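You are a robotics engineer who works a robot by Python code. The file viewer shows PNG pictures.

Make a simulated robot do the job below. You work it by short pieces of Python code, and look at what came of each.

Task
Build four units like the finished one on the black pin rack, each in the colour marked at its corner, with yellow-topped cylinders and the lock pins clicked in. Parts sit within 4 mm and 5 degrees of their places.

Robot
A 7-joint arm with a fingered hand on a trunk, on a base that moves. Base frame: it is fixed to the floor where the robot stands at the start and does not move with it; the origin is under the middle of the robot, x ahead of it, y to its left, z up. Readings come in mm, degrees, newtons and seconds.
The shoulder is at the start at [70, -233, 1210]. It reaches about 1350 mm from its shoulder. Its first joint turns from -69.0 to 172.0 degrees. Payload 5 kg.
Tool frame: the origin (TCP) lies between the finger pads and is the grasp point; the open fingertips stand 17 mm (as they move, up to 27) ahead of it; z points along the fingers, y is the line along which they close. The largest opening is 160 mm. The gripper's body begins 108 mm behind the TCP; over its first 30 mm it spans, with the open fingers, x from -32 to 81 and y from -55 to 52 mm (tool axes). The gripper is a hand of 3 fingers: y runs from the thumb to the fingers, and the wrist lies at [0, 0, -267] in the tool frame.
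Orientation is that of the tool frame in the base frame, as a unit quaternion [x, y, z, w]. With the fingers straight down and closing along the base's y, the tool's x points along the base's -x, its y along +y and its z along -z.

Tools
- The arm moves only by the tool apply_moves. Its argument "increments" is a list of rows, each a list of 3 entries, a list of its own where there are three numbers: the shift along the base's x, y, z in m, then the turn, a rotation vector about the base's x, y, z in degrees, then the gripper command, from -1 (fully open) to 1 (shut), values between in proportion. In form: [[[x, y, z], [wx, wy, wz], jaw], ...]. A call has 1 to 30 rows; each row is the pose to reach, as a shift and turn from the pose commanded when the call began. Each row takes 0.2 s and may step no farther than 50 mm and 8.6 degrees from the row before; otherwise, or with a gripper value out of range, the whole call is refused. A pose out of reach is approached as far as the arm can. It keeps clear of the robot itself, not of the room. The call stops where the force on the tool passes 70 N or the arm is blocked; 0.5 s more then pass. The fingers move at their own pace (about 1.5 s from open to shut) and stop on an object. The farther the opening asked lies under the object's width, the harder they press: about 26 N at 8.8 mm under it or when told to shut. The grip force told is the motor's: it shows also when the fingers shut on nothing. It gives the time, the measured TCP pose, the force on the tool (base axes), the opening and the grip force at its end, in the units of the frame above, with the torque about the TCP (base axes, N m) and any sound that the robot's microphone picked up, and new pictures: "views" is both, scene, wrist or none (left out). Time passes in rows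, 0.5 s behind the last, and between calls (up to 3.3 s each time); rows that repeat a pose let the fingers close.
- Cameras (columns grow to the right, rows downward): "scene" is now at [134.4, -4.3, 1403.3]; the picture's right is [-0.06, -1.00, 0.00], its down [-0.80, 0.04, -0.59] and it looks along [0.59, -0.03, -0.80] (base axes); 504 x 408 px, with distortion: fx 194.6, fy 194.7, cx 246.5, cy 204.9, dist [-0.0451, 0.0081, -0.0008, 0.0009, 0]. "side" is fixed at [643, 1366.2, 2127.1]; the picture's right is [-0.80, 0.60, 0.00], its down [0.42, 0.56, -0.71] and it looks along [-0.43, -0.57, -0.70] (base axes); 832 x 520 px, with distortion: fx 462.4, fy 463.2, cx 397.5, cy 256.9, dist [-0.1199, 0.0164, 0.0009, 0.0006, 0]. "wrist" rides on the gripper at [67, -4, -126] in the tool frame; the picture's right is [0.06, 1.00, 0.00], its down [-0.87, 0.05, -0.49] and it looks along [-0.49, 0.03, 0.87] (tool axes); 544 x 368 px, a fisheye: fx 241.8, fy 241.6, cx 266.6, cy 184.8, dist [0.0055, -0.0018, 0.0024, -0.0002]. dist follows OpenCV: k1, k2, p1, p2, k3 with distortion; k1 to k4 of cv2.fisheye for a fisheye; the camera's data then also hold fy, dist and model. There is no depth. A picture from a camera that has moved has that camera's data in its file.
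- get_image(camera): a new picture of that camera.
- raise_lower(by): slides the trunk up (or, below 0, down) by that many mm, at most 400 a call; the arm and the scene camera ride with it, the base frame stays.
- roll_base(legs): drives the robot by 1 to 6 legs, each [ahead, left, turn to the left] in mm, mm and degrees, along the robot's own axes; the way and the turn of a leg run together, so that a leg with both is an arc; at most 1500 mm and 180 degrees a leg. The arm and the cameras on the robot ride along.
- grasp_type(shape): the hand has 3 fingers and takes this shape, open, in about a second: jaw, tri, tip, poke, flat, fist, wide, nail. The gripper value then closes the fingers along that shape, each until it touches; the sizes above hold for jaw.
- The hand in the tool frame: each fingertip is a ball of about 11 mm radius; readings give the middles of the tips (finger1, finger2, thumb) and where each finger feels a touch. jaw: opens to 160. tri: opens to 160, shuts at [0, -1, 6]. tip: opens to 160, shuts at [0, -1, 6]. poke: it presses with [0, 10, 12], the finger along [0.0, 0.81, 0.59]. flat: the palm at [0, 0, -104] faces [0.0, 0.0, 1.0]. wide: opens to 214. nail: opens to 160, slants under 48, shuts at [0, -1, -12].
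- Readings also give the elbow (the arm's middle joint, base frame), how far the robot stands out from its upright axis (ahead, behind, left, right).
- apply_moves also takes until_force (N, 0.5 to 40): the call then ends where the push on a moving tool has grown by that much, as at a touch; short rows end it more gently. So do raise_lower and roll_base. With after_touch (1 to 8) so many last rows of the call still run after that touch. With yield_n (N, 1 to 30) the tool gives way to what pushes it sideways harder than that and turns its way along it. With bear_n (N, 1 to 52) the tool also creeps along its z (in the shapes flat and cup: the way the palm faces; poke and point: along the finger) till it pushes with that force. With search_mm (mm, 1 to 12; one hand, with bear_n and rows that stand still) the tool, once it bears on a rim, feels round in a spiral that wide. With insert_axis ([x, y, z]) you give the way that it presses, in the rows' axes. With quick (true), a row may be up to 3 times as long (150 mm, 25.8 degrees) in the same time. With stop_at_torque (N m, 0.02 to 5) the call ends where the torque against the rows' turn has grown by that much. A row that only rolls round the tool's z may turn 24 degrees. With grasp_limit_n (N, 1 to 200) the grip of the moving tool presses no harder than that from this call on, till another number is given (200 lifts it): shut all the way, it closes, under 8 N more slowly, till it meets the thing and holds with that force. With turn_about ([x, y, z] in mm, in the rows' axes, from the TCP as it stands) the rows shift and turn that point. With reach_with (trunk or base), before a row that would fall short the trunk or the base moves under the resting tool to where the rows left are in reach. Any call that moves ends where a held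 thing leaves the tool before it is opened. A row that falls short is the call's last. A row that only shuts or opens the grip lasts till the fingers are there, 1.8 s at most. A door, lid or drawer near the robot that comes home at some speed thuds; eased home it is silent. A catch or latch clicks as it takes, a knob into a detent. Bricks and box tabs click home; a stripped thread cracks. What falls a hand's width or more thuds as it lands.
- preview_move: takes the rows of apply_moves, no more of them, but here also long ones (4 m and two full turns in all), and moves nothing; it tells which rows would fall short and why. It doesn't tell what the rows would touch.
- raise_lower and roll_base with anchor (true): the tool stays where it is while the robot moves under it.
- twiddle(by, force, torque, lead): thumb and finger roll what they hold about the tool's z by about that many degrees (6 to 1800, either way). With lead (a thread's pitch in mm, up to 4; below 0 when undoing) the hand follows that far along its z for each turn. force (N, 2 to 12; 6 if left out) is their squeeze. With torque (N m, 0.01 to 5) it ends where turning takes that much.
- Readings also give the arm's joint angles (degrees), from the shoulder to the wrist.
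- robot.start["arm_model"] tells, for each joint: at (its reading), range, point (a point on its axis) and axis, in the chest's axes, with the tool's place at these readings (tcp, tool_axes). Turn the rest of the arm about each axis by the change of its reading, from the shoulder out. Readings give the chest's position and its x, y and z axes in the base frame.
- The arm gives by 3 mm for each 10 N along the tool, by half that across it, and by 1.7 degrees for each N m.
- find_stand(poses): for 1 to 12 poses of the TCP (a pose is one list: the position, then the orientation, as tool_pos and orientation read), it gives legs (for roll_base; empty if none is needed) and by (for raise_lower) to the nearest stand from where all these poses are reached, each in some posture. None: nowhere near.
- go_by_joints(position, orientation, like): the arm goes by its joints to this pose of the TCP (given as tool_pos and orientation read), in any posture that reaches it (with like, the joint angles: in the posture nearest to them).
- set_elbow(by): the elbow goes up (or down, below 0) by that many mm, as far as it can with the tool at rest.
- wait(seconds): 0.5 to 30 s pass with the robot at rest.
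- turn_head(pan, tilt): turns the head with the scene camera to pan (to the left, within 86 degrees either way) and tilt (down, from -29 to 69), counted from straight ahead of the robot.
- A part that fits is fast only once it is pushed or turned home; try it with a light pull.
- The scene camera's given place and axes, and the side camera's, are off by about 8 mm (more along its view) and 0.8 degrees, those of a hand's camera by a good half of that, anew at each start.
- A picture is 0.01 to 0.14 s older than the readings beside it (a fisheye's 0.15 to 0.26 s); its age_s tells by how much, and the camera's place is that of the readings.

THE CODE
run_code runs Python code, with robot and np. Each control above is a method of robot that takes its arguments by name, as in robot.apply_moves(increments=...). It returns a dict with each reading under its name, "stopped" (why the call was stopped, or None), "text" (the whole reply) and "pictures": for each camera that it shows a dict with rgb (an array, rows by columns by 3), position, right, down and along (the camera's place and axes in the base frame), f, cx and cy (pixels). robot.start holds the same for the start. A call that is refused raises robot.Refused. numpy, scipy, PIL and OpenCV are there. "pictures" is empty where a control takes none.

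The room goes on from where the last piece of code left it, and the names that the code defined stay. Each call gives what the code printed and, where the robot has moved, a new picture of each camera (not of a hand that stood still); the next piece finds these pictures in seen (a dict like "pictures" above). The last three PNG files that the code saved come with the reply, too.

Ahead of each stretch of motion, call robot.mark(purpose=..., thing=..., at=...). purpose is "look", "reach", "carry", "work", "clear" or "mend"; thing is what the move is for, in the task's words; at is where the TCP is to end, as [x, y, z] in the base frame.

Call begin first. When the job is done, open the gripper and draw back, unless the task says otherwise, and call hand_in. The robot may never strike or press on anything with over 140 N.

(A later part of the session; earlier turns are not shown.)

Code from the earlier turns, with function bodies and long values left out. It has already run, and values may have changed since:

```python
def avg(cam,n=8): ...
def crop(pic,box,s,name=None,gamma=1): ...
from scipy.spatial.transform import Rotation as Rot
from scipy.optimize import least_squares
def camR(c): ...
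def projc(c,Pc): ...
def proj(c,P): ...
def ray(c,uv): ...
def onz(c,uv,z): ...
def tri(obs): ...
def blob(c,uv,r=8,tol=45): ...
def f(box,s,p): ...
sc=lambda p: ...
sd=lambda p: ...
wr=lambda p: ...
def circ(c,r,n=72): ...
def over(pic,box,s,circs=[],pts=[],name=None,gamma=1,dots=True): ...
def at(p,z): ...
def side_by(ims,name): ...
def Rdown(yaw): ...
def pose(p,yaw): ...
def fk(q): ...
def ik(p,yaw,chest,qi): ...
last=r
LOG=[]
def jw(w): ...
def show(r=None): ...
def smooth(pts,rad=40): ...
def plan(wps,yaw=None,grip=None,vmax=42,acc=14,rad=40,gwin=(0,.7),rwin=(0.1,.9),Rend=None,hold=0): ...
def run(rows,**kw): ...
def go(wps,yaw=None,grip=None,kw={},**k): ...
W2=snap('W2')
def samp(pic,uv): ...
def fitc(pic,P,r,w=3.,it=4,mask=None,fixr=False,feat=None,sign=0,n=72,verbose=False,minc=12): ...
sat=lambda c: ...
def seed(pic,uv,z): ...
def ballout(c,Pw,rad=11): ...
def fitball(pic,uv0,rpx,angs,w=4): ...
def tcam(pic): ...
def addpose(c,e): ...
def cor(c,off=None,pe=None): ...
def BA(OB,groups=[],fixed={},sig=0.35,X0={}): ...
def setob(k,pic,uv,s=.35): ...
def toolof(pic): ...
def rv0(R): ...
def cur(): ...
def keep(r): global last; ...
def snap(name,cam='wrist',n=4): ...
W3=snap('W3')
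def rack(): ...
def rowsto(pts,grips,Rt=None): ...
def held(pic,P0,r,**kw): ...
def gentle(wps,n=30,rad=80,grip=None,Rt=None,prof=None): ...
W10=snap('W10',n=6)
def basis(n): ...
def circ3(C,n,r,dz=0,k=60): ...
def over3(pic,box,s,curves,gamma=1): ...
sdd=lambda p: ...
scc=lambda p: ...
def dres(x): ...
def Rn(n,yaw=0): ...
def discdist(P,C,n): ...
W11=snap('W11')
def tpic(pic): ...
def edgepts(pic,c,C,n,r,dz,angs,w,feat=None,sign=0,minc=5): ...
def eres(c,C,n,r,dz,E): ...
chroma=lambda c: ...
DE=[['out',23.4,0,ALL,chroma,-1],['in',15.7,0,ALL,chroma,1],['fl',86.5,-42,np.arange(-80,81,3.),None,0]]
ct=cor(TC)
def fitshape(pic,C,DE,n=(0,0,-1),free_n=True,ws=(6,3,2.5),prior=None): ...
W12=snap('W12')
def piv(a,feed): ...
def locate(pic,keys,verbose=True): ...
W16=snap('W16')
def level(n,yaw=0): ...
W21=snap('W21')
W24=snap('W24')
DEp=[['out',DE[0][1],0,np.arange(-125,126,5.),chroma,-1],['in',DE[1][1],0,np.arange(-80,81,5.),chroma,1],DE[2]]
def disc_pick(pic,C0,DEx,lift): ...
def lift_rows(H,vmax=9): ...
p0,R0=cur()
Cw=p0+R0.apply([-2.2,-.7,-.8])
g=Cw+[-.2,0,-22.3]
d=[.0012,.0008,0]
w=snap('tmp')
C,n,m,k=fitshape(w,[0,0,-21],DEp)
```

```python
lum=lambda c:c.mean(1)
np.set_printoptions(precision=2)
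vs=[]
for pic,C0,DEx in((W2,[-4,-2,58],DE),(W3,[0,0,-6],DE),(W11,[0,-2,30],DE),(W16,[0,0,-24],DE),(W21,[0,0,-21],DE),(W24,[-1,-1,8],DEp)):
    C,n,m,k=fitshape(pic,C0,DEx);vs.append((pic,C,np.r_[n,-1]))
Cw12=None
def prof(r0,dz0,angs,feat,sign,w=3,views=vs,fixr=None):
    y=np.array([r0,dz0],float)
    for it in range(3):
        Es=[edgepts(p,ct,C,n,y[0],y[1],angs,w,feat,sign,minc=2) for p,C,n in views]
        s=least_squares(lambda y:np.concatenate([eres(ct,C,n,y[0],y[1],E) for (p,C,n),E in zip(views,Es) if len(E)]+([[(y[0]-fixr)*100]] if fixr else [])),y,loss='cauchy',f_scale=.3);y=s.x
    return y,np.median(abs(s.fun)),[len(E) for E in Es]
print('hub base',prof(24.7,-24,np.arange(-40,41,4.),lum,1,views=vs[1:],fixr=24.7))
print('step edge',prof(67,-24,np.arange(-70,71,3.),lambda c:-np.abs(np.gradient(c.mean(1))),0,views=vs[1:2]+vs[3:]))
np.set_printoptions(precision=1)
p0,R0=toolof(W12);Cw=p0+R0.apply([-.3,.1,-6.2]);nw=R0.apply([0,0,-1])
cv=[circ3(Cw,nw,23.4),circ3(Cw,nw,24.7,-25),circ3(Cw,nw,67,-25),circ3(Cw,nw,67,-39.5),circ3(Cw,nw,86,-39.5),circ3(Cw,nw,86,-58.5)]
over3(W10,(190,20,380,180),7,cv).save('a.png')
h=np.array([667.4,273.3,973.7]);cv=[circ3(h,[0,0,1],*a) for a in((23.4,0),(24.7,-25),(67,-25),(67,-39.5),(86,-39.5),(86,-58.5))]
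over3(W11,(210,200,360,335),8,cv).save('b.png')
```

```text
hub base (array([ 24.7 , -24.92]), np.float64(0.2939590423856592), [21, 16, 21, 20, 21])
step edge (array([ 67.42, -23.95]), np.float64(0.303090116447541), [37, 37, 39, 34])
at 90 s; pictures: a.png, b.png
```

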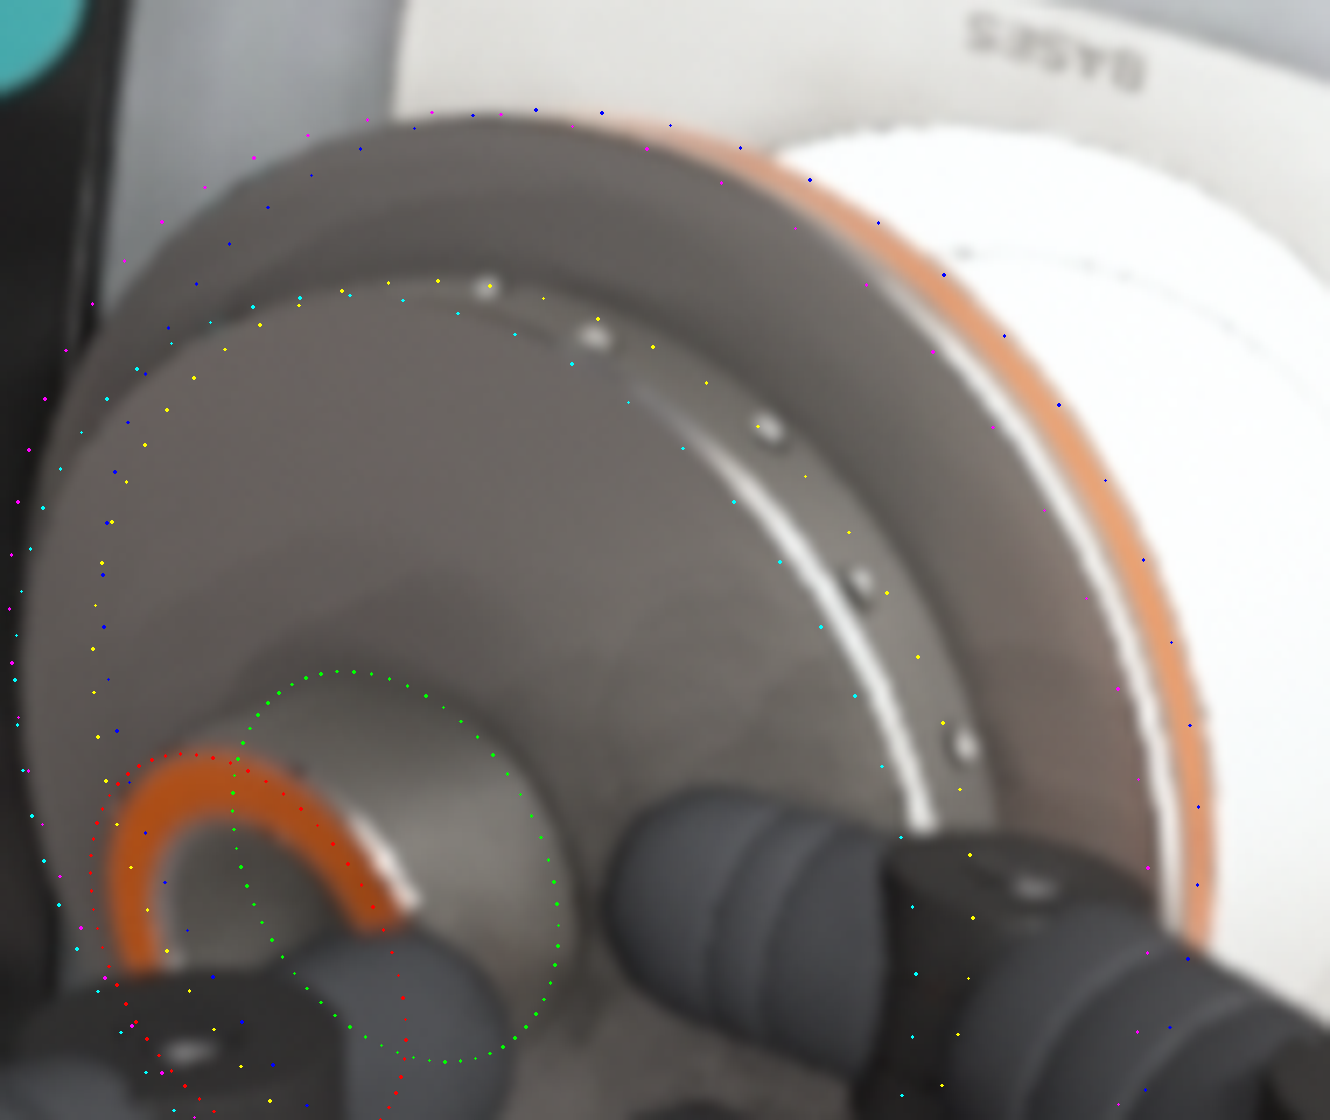

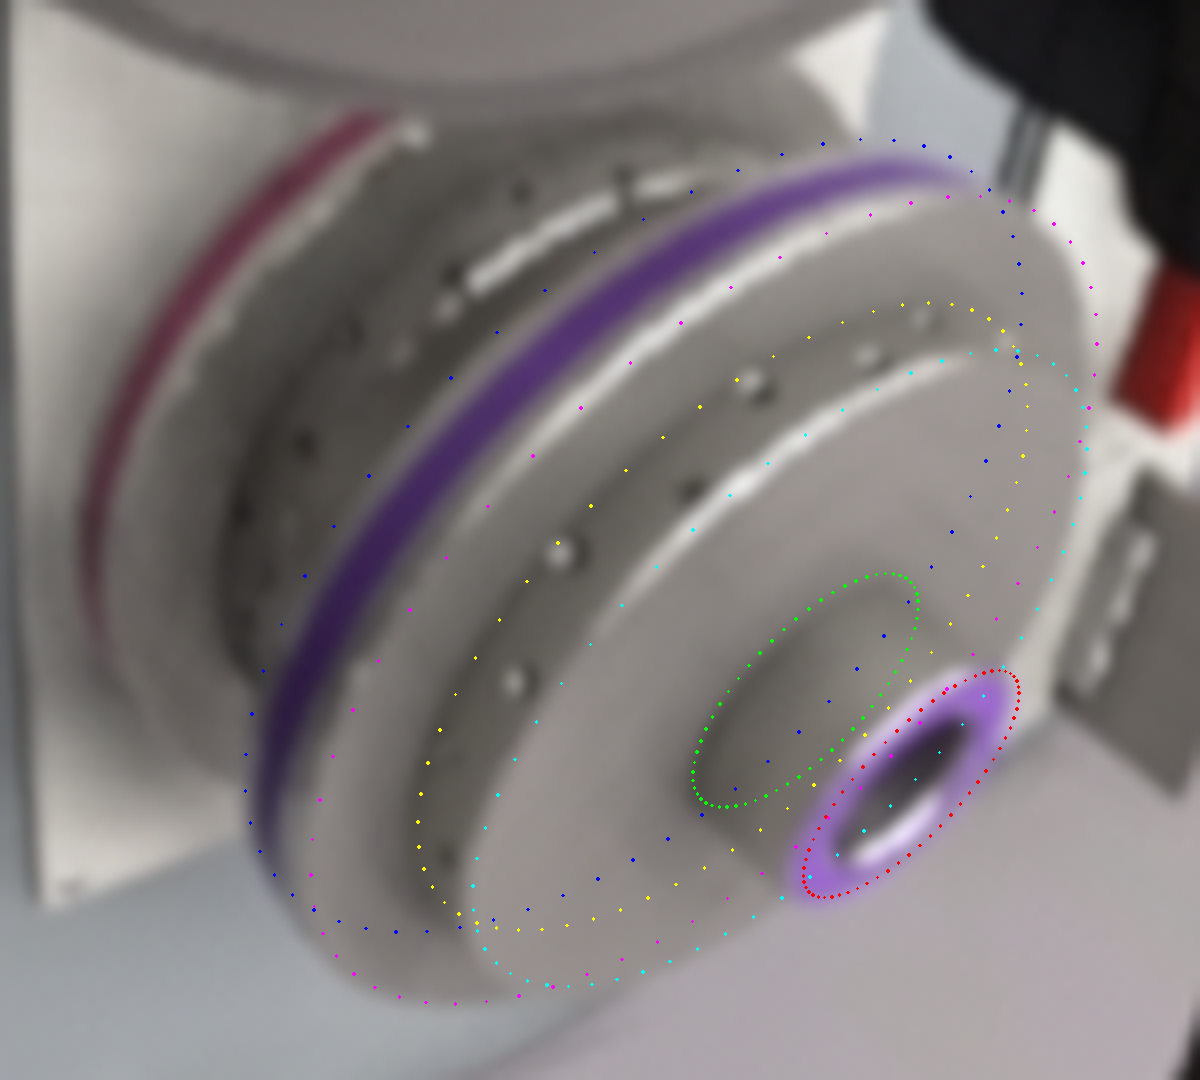

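```python
robot.mark(purpose="mend",thing="teal disc",at=[463.2,289,908])
r=run([[[0,0,0],[0,0,0],jw(56)],[[-.0015,.002,-.0003],[0,0,0],jw(56)],[[-.0015,.002,-.0003],[0,0,0],jw(56)]])
w=snap('tmp');C,n,m,k=fitshape(w,[0,0,-6],DEp);print('open',C,np.degrees(n),m,k)
```

```text
stop: None | pos [462.5, 291.3, 910.2] rot [0.0, -0.11, -0.11] F [-0.1, 0.1, 0.2] T [0.02, 0.02, -0.02] gap 54.8 gf 0.0 
   tips [[15.3, 37.8, 6.8], [-14.8, 38.3, 6.0], [0.6, -39.0, 3.6]] q [104.5, -9.1, -111.9, 86.7, -66.7, 15.2, 96.6]
   > touch: [[16.2, 37.6, 18.5], -, -]
   > joints allow a turn about the tool's z of: [80.0, -180.0]
tmp tool by camera [462.6 291.2 908.8] [-0.07, -0.06, -0.13]
open [ 0.7 -0.6 -5. ] [-0.6  0.2] 0.19526895168196026 [51, 33, 54]
at 92 s; pictures: scene, wrist, side
```

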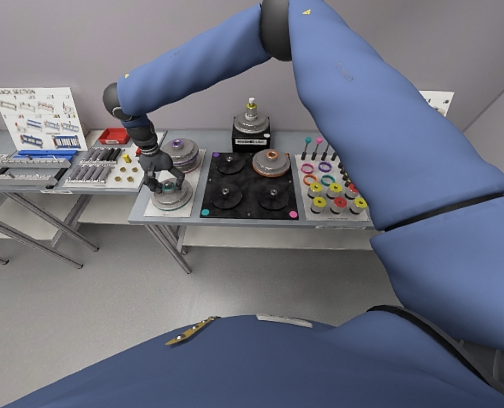

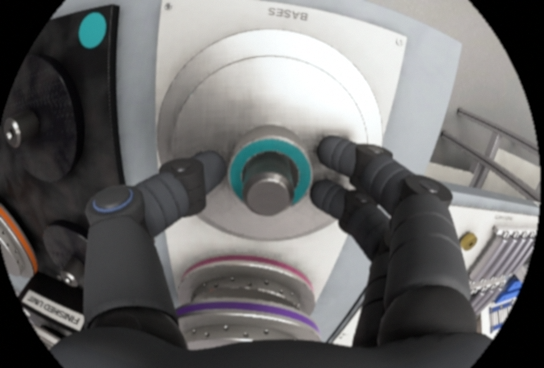

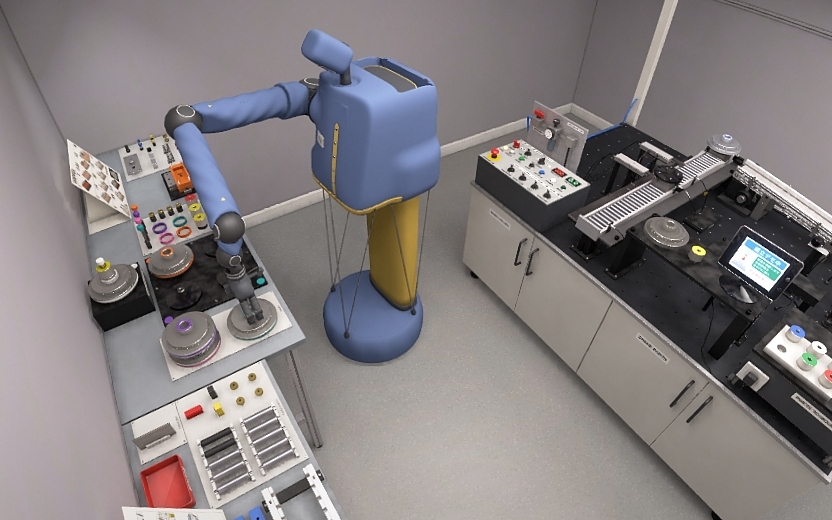

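```python
d=[-.0006,0,.0002]
r=run([[d,[0,0,0],jw(50)],[d,[0,0,0],1],[d,[0,0,0],1],[d,[0,0,0],1]])
w=snap('tmp');C,n,m,k=fitshape(w,[0,0,-6],DEp);print('closed',C,np.degrees(n),m,k)
robot.mark(purpose="carry",thing="teal disc",at=[463,289,1000])
r=run([[[0,0,z/1000],[0,0,0],1] for z in(1,2,3,4.2,5.5,7,8.5,10,12,14,16,18,19.5,20,20,20)])
w=snap('tmp');C,n,m,k=fitshape(w,[0,0,-4],DEp);print('lifted',C,np.degrees(n),m,k)
```

```text
stop: None | pos [463.5, 290.0, 911.0] rot [-0.11, -0.11, 0.0] F [-0.6, -4.7, 0.1] T [0.06, 0.01, 0.02] gap 44.2 gf 25.6 
   tips [[14.8, 29.1, 5.3], [-15.3, 29.3, 5.6], [0.2, -33.1, 3.7]] q [104.5, -9.1, -111.9, 86.7, -66.7, 15.3, 96.5]
   > mean force: [-0.08, -3.98, 0.0]
   > touch: [[10.9, 22.1, 4.8], [-11.8, 22.5, 4.5], [0.8, -24.4, 3.1]]
   > joints allow a turn about the tool's z of: [80.0, -180.0]
tmp tool by camera [463.2 290.2 909.1] [0.01, -0.08, -0.11]
closed [ 0.2 -0.3 -4.8] [-0.6  0.2] 0.20947201460151652 [51, 33, 54]
stop: None | pos [461.0, 290.6, 929.2] rot [-0.11, 0.0, 0.0] F [-2.3, -3.2, 1.1] T [-0.03, 0.03, 0.03] gap 32.5 gf 26.3 
   tips [[14.8, 23.5, 5.4], [-15.5, 23.3, 5.7], [-0.3, -23.9, 2.1]] q [105.6, -8.7, -110.8, 87.0, -67.7, 16.3, 96.5]
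   > mean force: [-2.35, -2.15, 0.72]
   > touch: [[9.2, 20.5, 17.0], [-9.1, 20.7, 16.0], [1.9, -22.5, 11.0]]
   > joints allow a turn about the tool's z of: [80.0, -180.0]
tmp tool by camera [461.5 291.8 928.8] [-0.07, 0.04, -0.05]
lifted [-1.1 -2.9 15.6] [-0.9 -0.1] 0.205075062239437 [31, 27, 54]
at 97 s; pictures: scene, wrist, side
```

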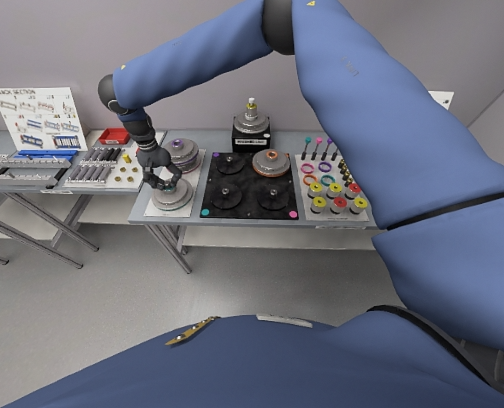

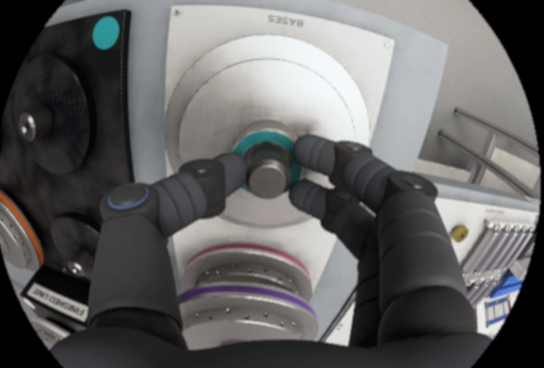

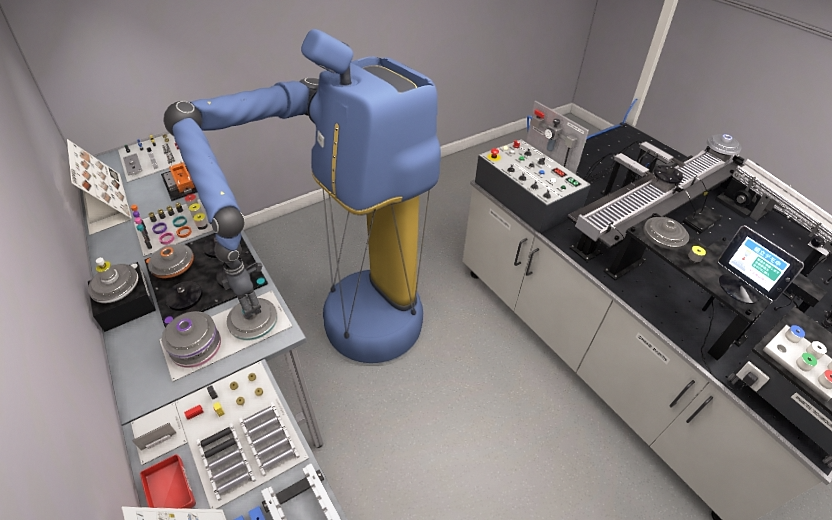

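```python
p0,R0=cur();Cw=p0+R0.apply([-1.1,-2.9,15.0]);print(Cw)
Rt=Rot.from_euler('x',.6,degrees=True)*Rdown(0)
g=Cw+[0,0,-22.0]
robot.mark(purpose="mend",thing="teal disc",at=g.tolist())
dz=p0[2]-g[2]
pts=[p0+[0,0,1],p0+[0,0,1.5]]+[g+[0,0,d] for d in(dz,dz-4,dz-12,17,9,3,0,0)]
r=run(rowsto(pts,[jw(w_) for w_ in(52,74,96,118,140,146,146,146,146,146)],Rt))
w=snap('tmp');C,n,m,k=fitshape(w,[0,0,-22],DEp);print('open',C,np.degrees(n),m,k)
over3(tpic(w),(130,10,420,280),4,[circ3(C,np.r_[n,-1],23.4),circ3(C,np.r_[n,-1],67.4,-24),circ3(C,np.r_[n,-1],DE[2][1],DE[2][2]),circ3(C,np.r_[n,-1],11.8,19)]).save('a.png')
```

```text
[462.6 288.9 913.8]
stop: None | pos [463.3, 287.7, 892.0] rot [0.57, -0.34, 0.0] F [-0.1, -0.5, -0.6] T [-0.03, -0.01, -0.04] gap 145.3 gf 0.1 
   tips [[14.8, 82.6, 6.1], [-14.9, 82.8, 6.3], [-0.1, -85.1, 4.4]] q [102.9, -8.5, -112.4, 87.0, -65.8, 13.3, 96.3]
   > touch: [-, -, [0.0, -85.1, 17.4]]
   > joints allow a turn about the tool's z of: [80.0, -180.0]
tmp tool by camera [462.7 288.1 892.4] [0.57, -0.25, 0.01]
open [  0.9  -0.2 -19.9] [-0.7  0.9] 0.17138776615619228 [51, 33, 54]
at 99 s; pictures: scene, wrist, side, a.png
```

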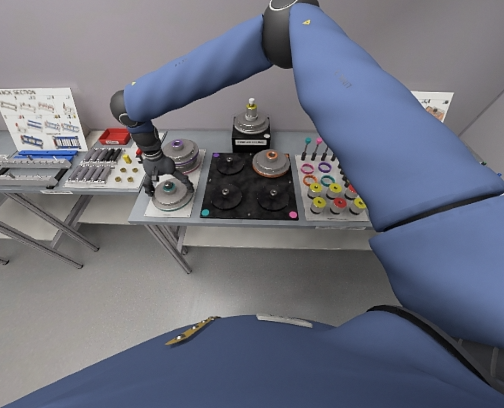

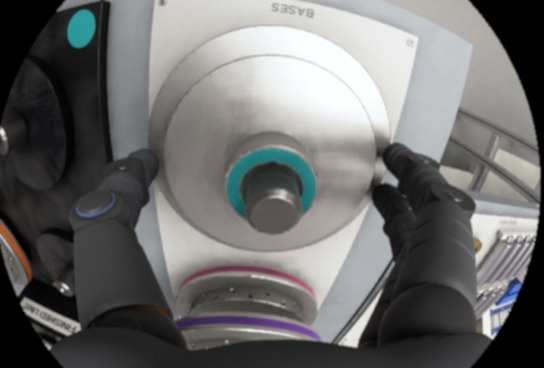

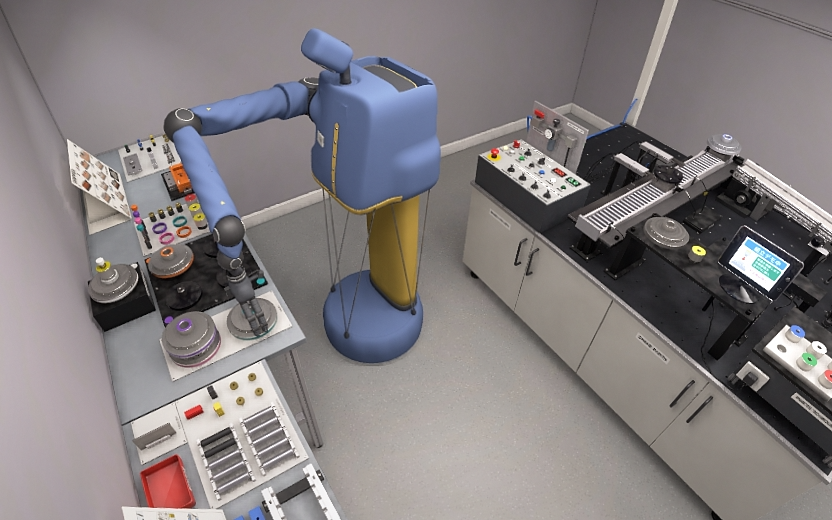

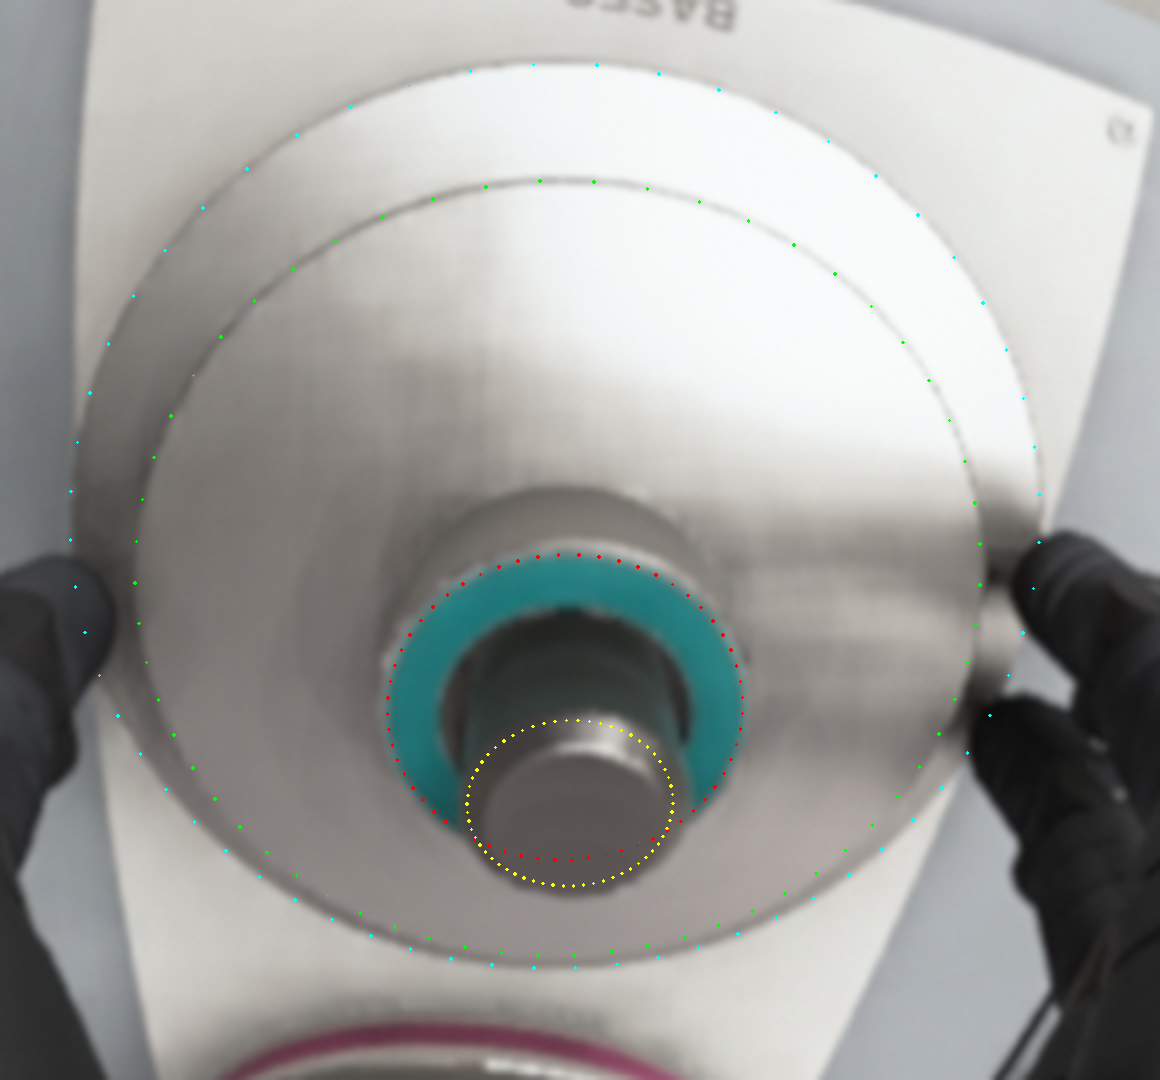

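```python
d=[-.0008,0,-.0015];d2=[-.0008,0,-.0035]
r=run([[d,[0,0,0],jw(145)],[d,[0,0,0],jw(140)],[d,[0,0,0],jw(136)],[d,[0,0,0],1],[d,[0,0,0],1],[d2,[0,0,0],1],[d2,[0,0,0],1],[d2,[0,0,0],1]],grasp_limit_n=200)
w=snap('tmp');C,n,m,k=fitshape(w,[0,0,-22],DEp);print('closed',C,np.degrees(n),m,k)
```

```text
stop: None | pos [463.4, 287.4, 891.5] rot [0.69, -0.34, 0.11] F [1.2, -1.8, 6.9] T [0.04, -0.02, -0.01] gap 129.8 gf 26.0 
   tips [[15.1, 74.2, 6.4], [-15.2, 73.6, 7.1], [-0.3, -76.0, 5.7]] q [102.8, -8.5, -112.4, 87.0, -65.7, 13.1, 96.3]
   > mean force: [1.77, -1.73, 7.03]
   > touch: [[16.2, 71.9, 11.0], [-12.1, 70.7, 11.1], [4.5, -80.9, 15.3]]
   > joints allow a turn about the tool's z of: [80.0, -180.0]
tmp tool by camera [463.  287.7 891.1] [0.78, -0.4, -0.0]
closed [  0.9   0.3 -22.5] [-0.9  1.1] 0.19011638319482585 [51, 33, 54]
at 101 s; pictures: scene, wrist, side
```

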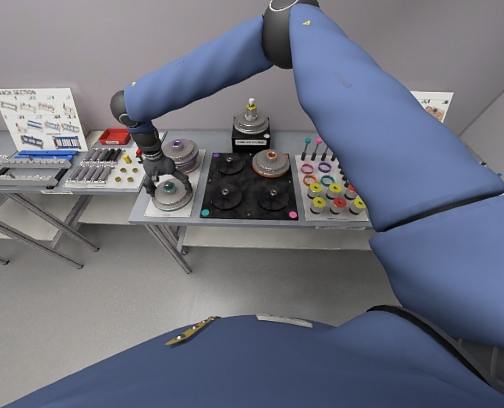

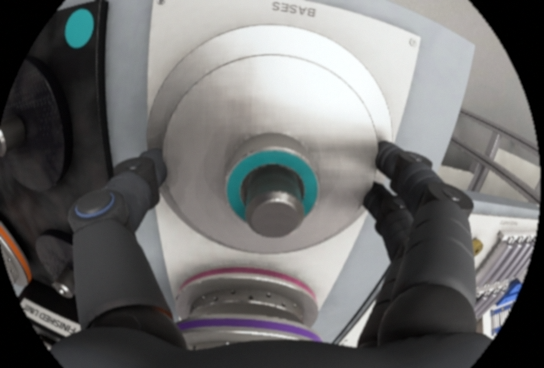

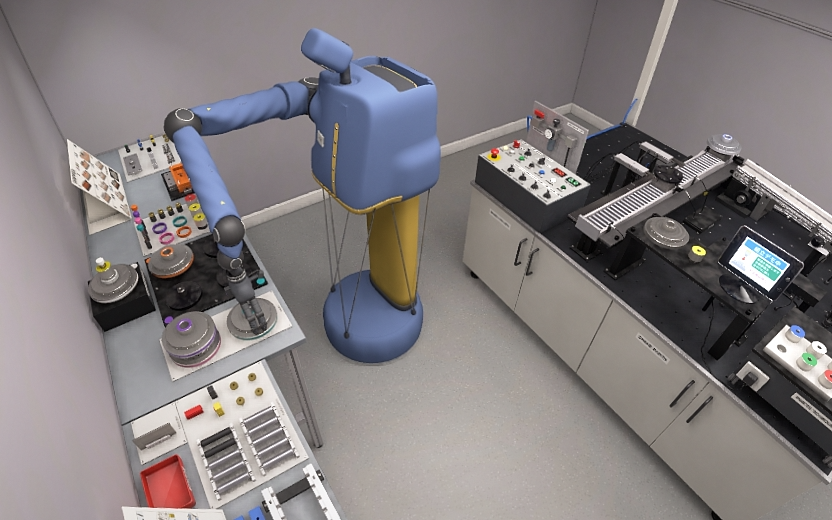

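```python
robot.mark(purpose="carry",thing="teal disc",at=[463,289,980])
r=run([[[.0004*u,-.0004*u,z/1000],[0,0,0],1] for u,z in((.5,1),(1,2.2),(1,3.4),(1,4.6),(1,5.6),(1,6),(1,6),(1,6),(1,6))])
w=snap('tmp');C,n,m,k=fitshape(w,[0,0,-22],DEp);print(C,np.degrees(n),m,k)
```

```text
stop: None | pos [463.3, 287.2, 891.8] rot [0.57, -0.46, 0.11] F [2.8, 0.7, -6.9] T [-0.09, -0.05, 0.01] gap 129.3 gf 25.5 
   tips [[15.1, 74.2, 6.4], [-15.2, 73.6, 7.1], [-0.3, -76.0, 5.7]] q [102.9, -8.5, -112.2, 87.3, -65.9, 13.0, 96.5]
   > mean force: [2.99, 0.34, -8.14]
   > touch: [[15.7, 69.3, 8.9], [-12.1, 68.5, 7.7], [5.4, -81.0, 15.4]]
   > joints allow a turn about the tool's z of: [80.0, -180.0]
tmp tool by camera [463.  288.6 892.8] [0.65, -0.58, 0.08]
[  0.9   0.3 -22.1] [-0.9  0.8] 0.19066365697404106 [51, 33, 54]
at 103 s; pictures: scene, wrist, side
```

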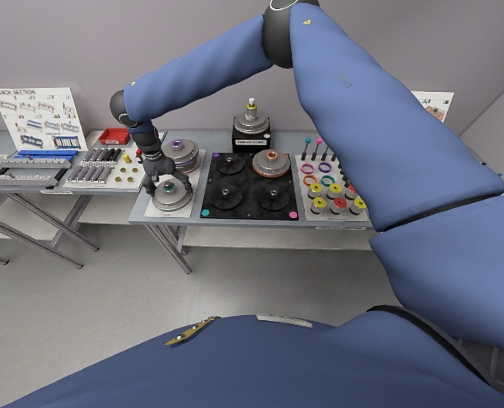

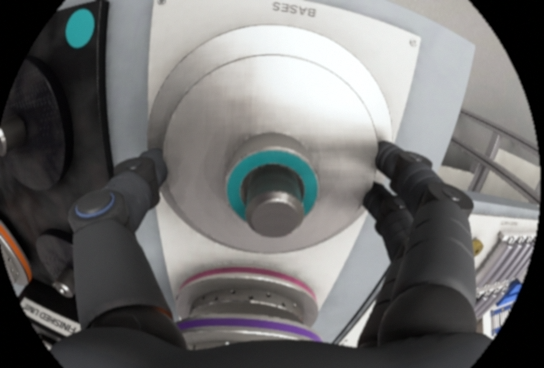

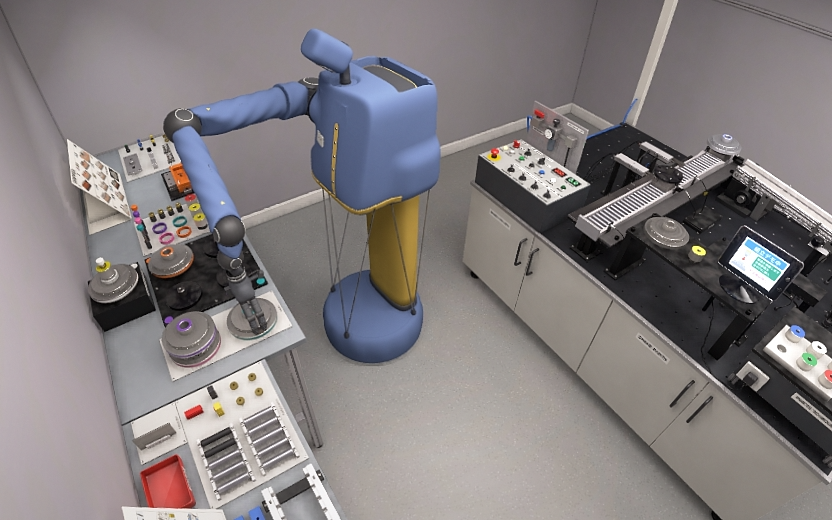

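```python
r=run([[[.0011*u,.0001*u,z/1000],[0,0,0],1] for u,z in((.4,.8),(.6,1.7),(.8,2.6),(.9,3.4),(1,4.2),(1,5),(1,5.8),(1,6.3),(1,6.3),(1,6.3),(1,6.3))])
w=snap('tmp');C,n,m,k=fitshape(w,[0,0,-22],DEp);print(C,np.degrees(n),m,k)
```

```text
stop: None | pos [464.5, 288.2, 897.1] rot [0.57, -0.34, 0.11] F [0.1, 0.1, -18.2] T [0.01, -0.06, -0.02] gap 129.3 gf 26.4 
   tips [[15.1, 74.2, 6.4], [-15.0, 72.6, 6.9], [0.9, -74.9, 5.4]] q [103.1, -8.4, -112.0, 87.1, -66.1, 13.3, 96.3]
   > mean force: [-0.48, 0.2, -17.46]
   > touch: [[15.0, 66.1, 7.5], [-13.0, 65.8, 7.8], [1.9, -65.7, 5.3]]
   > joints allow a turn about the tool's z of: [80.0, -180.0]
tmp tool by camera [464.4 287.8 896.1] [0.59, -0.32, 0.05]
[  1.8   0.3 -20. ] [-0.2  1.3] 0.18689561059509874 [51, 33, 54]
at 105 s; pictures: scene, wrist, side
```

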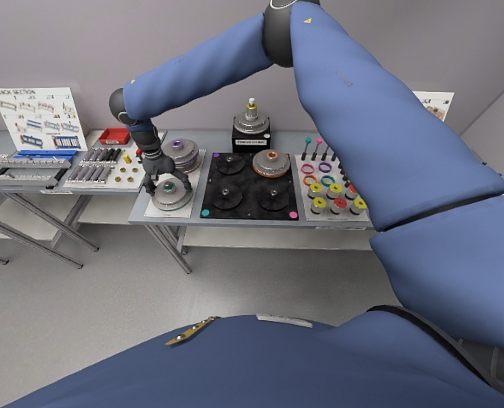

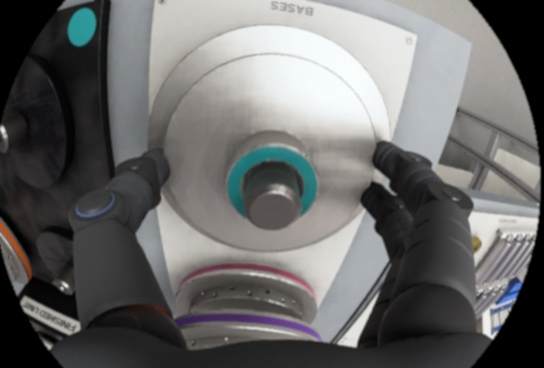

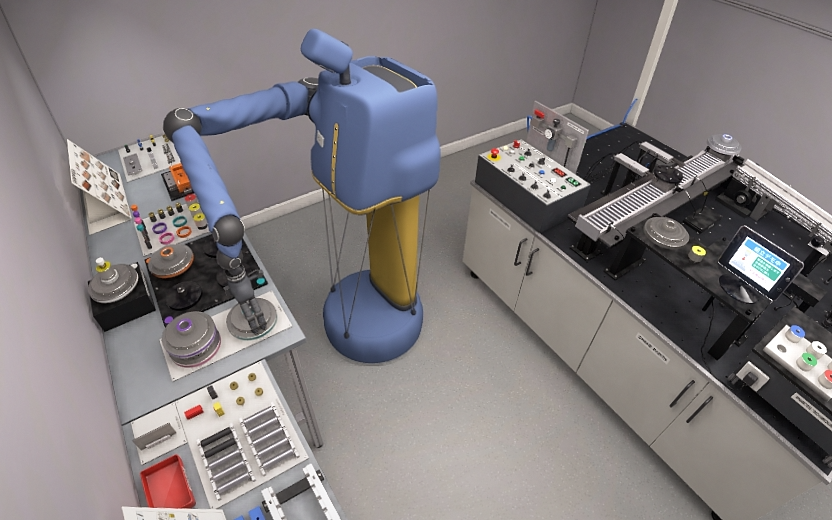

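```python
r=run([[[0,0,z/1000],[0,0,0],1] for z in(1,3,5.5,8,11,14.5,18.5,22.5,26,28.5,30)],yield_n=1)
w=snap('tmp');C,n,m,k=fitshape(w,[1,0,-20],DEp);print(C,np.degrees(n),m,k)
```

```text
stop: stopped in row 6: the held thing left the tool; the commanded pose is now the measured one | pos [466.2, 288.0, 916.7] rot [0.69, -0.34, 0.11] F [-0.5, 0.2, 0.2] T [0.01, 0.01, -0.01] gap 80.5 gf 0.0 
   tips [[14.4, 46.9, 6.0], [-15.1, 47.9, 5.9], [0.0, -56.2, 4.6]] q [104.2, -8.0, -110.9, 87.4, -67.1, 14.3, 96.1]
   > joints allow a turn about the tool's z of: [80.0, -190.0]
   > stopped in row 6: the held thing left the tool; the commanded pose is now the measured one
tmp tool by camera [465.2 288.1 916. ] [0.69, -0.33, 0.02]
[0.6 1.  3.6] [-2.4  0.9] 0.1518272084776557 [51, 33, 54]
at 108 s; pictures: scene, wrist, side
```

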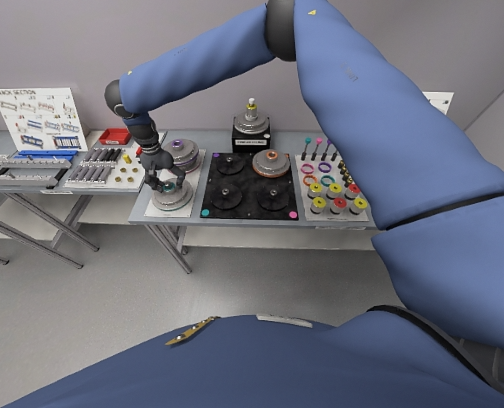

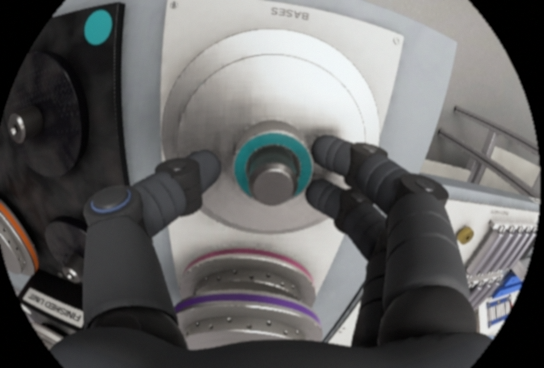

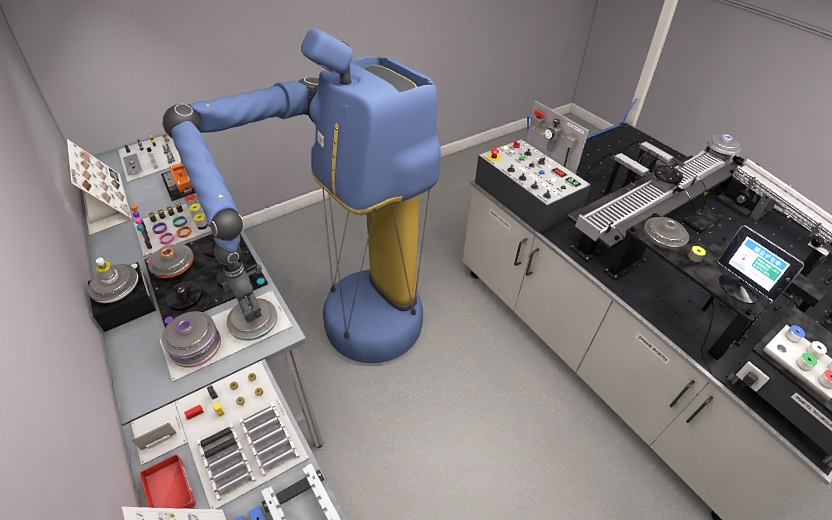

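```python
p0,R0=cur();C,n,m,k=fitshape(w,[0,0,3],DEp,n=R0.inv().apply([0,0,1]),free_n=False);Cw=p0+R0.apply(C);print(C,Cw)
g=Cw+[0,.3,-4.6]
robot.mark(purpose="mend",thing="teal disc",at=g.tolist())
r=run(rowsto([g+[0,0,4],g+[0,0,1],g,g,g,g,g],[jw(66),jw(58),jw(56),jw(50),jw(44),1,1]),grasp_limit_n=60)
A1=snap('A1');print(fitshape(A1,[0,0,-5],DEp))
r=run([[[0,0,0],[0,0,0],jw(12)]]*4)
A2=snap('A2')
side_by([crop(A1,(170,100,380,240),4),crop(A2,(170,100,380,240),4)],'a.png')
```

```text
[1.8 1.1 2.9] [463.4 289.2 913.1]
stop: None | pos [464.5, 290.8, 909.6] rot [0.11, -0.23, 0.11] F [-0.6, -2.5, 0.7] T [0.08, 0.0, 0.01] gap 42.8 gf 26.3 
   tips [[14.6, 29.3, 6.1], [-15.2, 29.9, 5.3], [0.3, -33.3, 3.1]] q [103.7, -8.8, -111.3, 86.6, -67.5, 14.4, 96.0]
   > mean force: [-0.24, -1.65, -0.1]
   > touch: [[12.7, 22.4, 5.6], [-12.1, 21.7, 4.5], [0.9, -24.9, 4.0]]
   > joints allow a turn about the tool's z of: [80.0, -180.0]
A1 tool by camera [463.3 289.9 910.1] [0.06, -0.21, 0.07]
(array([ 0.1, -0.5, -5. ]), array([-0.,  0.]), np.float64(0.2028627092485989), [51, 33, 54])
stop: None | pos [464.5, 290.9, 909.6] rot [0.11, -0.23, 0.11] F [-0.6, -3.1, 0.3] T [0.05, 0.0, 0.07] gap 42.8 gf 26.1 
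   tips [[14.6, 29.3, 6.1], [-15.2, 29.9, 5.3], [0.3, -33.3, 3.1]] q [103.7, -8.8, -111.3, 86.6, -67.4, 14.4, 96.0]
   > mean force: [-0.05, -2.86, -0.2]
   > touch: [[12.7, 21.5, 6.1], [-12.6, 22.4, 4.3], [0.8, -25.6, 4.5]]
   > joints allow a turn about the tool's z of: [80.0, -180.0]
A2 tool by camera [463.2 290.  910. ] [0.09, -0.19, 0.07]
at 112 s; pictures: scene, wrist, side, a.png
```

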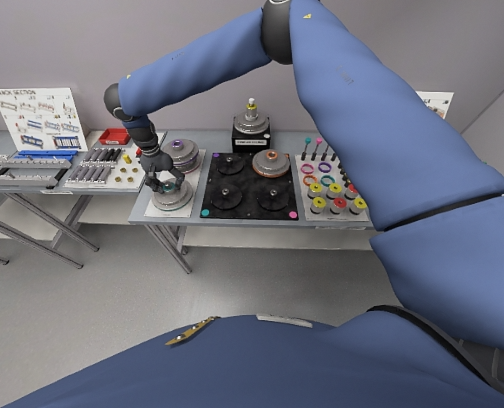

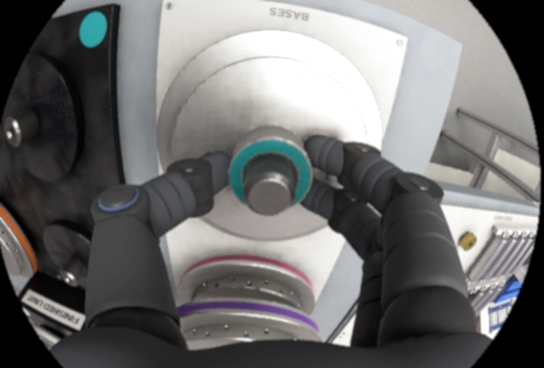

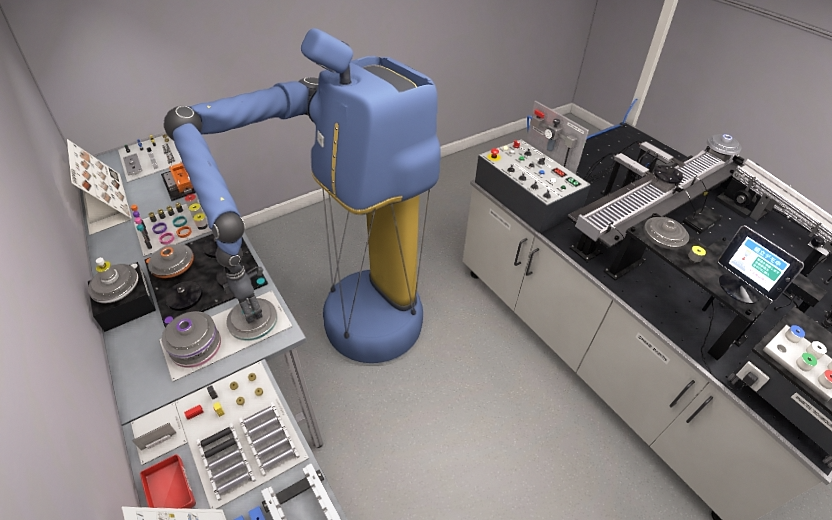

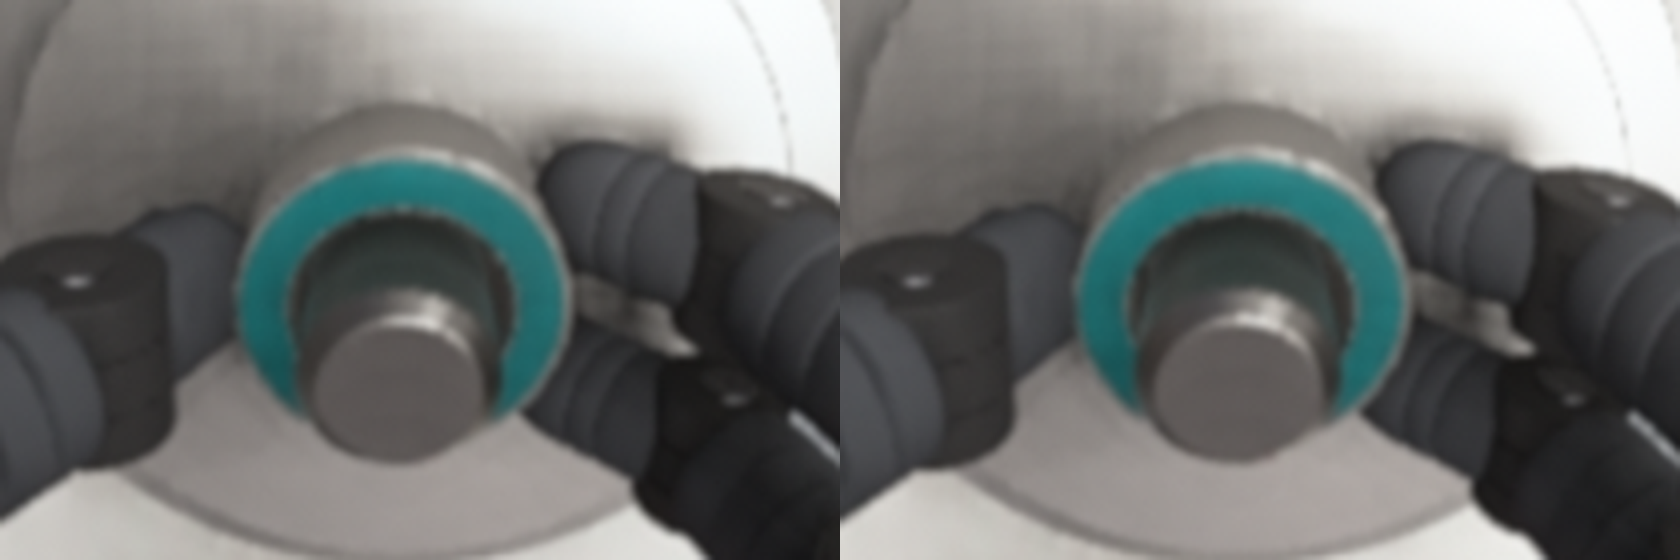

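```python
try:
    r=keep(robot.grasp_type(shape='fist'));show(r)
except robot.Refused as e: print('refused',e)
A3=snap('A3')
side_by([crop(A2,(170,100,380,240),4),crop(A3,(170,100,380,240),4)],'a.png')
```

```text
stop: None | pos [465.0, 315.2, 912.9] rot [-1.95, -0.23, 0.57] F [17.0, 61.5, 2.6] T [-2.04, 0.05, 0.07] gap 0.2 gf 0.0 
   tips [[15.3, 0.3, 4.8], [-14.7, -1.6, 4.0], [-0.1, -58.8, 13.1]] q [104.4, -11.4, -111.5, 83.7, -68.8, 16.2, 95.4]
   > touch: [[11.5, -3.3, 6.1], [-11.0, -5.8, 6.2], [2.2, -60.2, 18.3]]
A3 tool by camera [464.5 314.3 913.6] [-1.88, -0.28, 0.36]
at 113 s; pictures: scene, wrist, side, a.png
```

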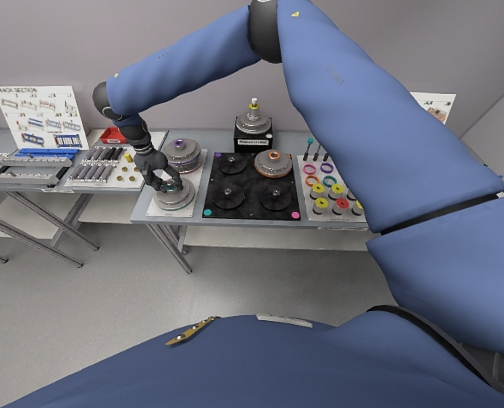

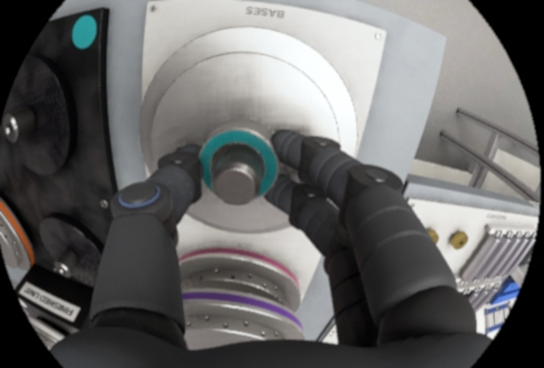

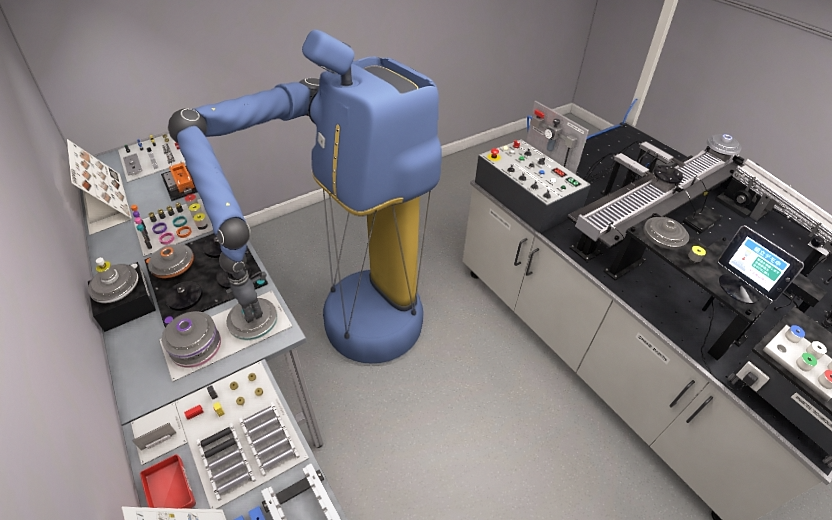

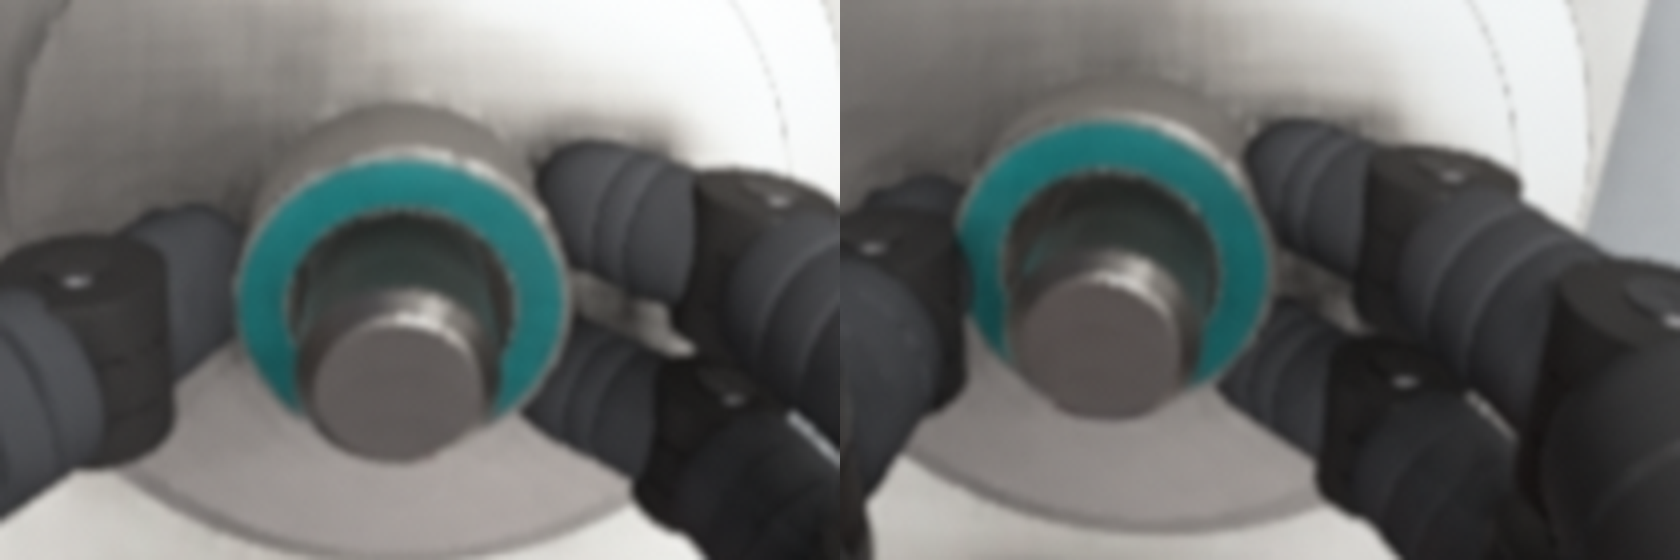

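```python
print(last['text']);print(LOG[-2]['text'])
print(fitshape(A3,[0,-25,0],DEp,ws=(10,6,3,2.5)))
crop(A3,(90,60,440,300),3.5,'a.png',gamma=.7)
```

```text
clock: 113.4
tool_pos: [465.0, 315.2, 912.9]
orientation: [-0.005, 1.0, -0.017, 0.002]
force: [17.0, 61.5, 2.6]
torque: [-2.04, 0.05, 0.07]
finger_gap: 0.2
grasp_force: 0.0
shape: fist
fingertips: [[15.3, 0.3, 4.8], [-14.7, -1.6, 4.0], [-0.1, -58.8, 13.1]]
touch: [[11.5, -3.3, 6.1], [-11.0, -5.8, 6.2], [2.2, -60.2, 18.3]]
joint angles: [104.4, -11.4, -111.5, 83.7, -68.8, 16.2, 95.4]
elbow: [391.9, -80.0, 1424.3]
trunk travel left (down, up): [-692.0, 248.0]
robot x, y, heading: [-208.6, -2.8, 0.5]
stands out: [727.0, 280.0, 370.0, 307.0]
chest position: [-203.5, 9.8, 1300.9]
chest axes: [[0.9999, 0.0088, -0.0063], [-0.0089, 0.9999, -0.0063], [0.0062, 0.0064, 1.0]]
head pan, tilt: [-3.2, 53.4]
clock: 111.8
tool_pos: [464.5, 290.9, 909.6]
orientation: [-0.001, 1.0, 0.001, 0.002]
force: [-0.6, -3.1, 0.3]
mean force: [-0.05, -2.86, -0.2]
torque: [0.05, 0.0, 0.07]
finger_gap: 42.8
grasp_force: 26.1
shape: jaw
fingertips: [[14.6, 29.3, 6.1], [-15.2, 29.9, 5.3], [0.3, -33.3, 3.1]]
touch: [[12.7, 21.5, 6.1], [-12.6, 22.4, 4.3], [0.8, -25.6, 4.5]]
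joint angles: [103.7, -8.8, -111.3, 86.6, -67.4, 14.4, 96.0]
elbow: [398.6, -112.1, 1419.8]
joints allow a turn about the tool's z of: [80.0, -180.0]
trunk travel left (down, up): [-692.0, 248.0]
robot x, y, heading: [-213.7, 1.8, 0.3]
stands out: [725.0, 280.0, 364.0, 313.0]
chest position: [-204.5, -1.5, 1301.5]
chest axes: [[1.0, 0.0054, -0.0049], [-0.0054, 1.0, 0.0006], [0.0049, -0.0006, 1.0]]
head pan, tilt: [-3.2, 53.4]
(array([  2.4, -20.5,   1.6]), array([-0., -0.]), np.float64(0.21999791005412123), [51, 33, 54])
at 113 s; pictures: a.png
```

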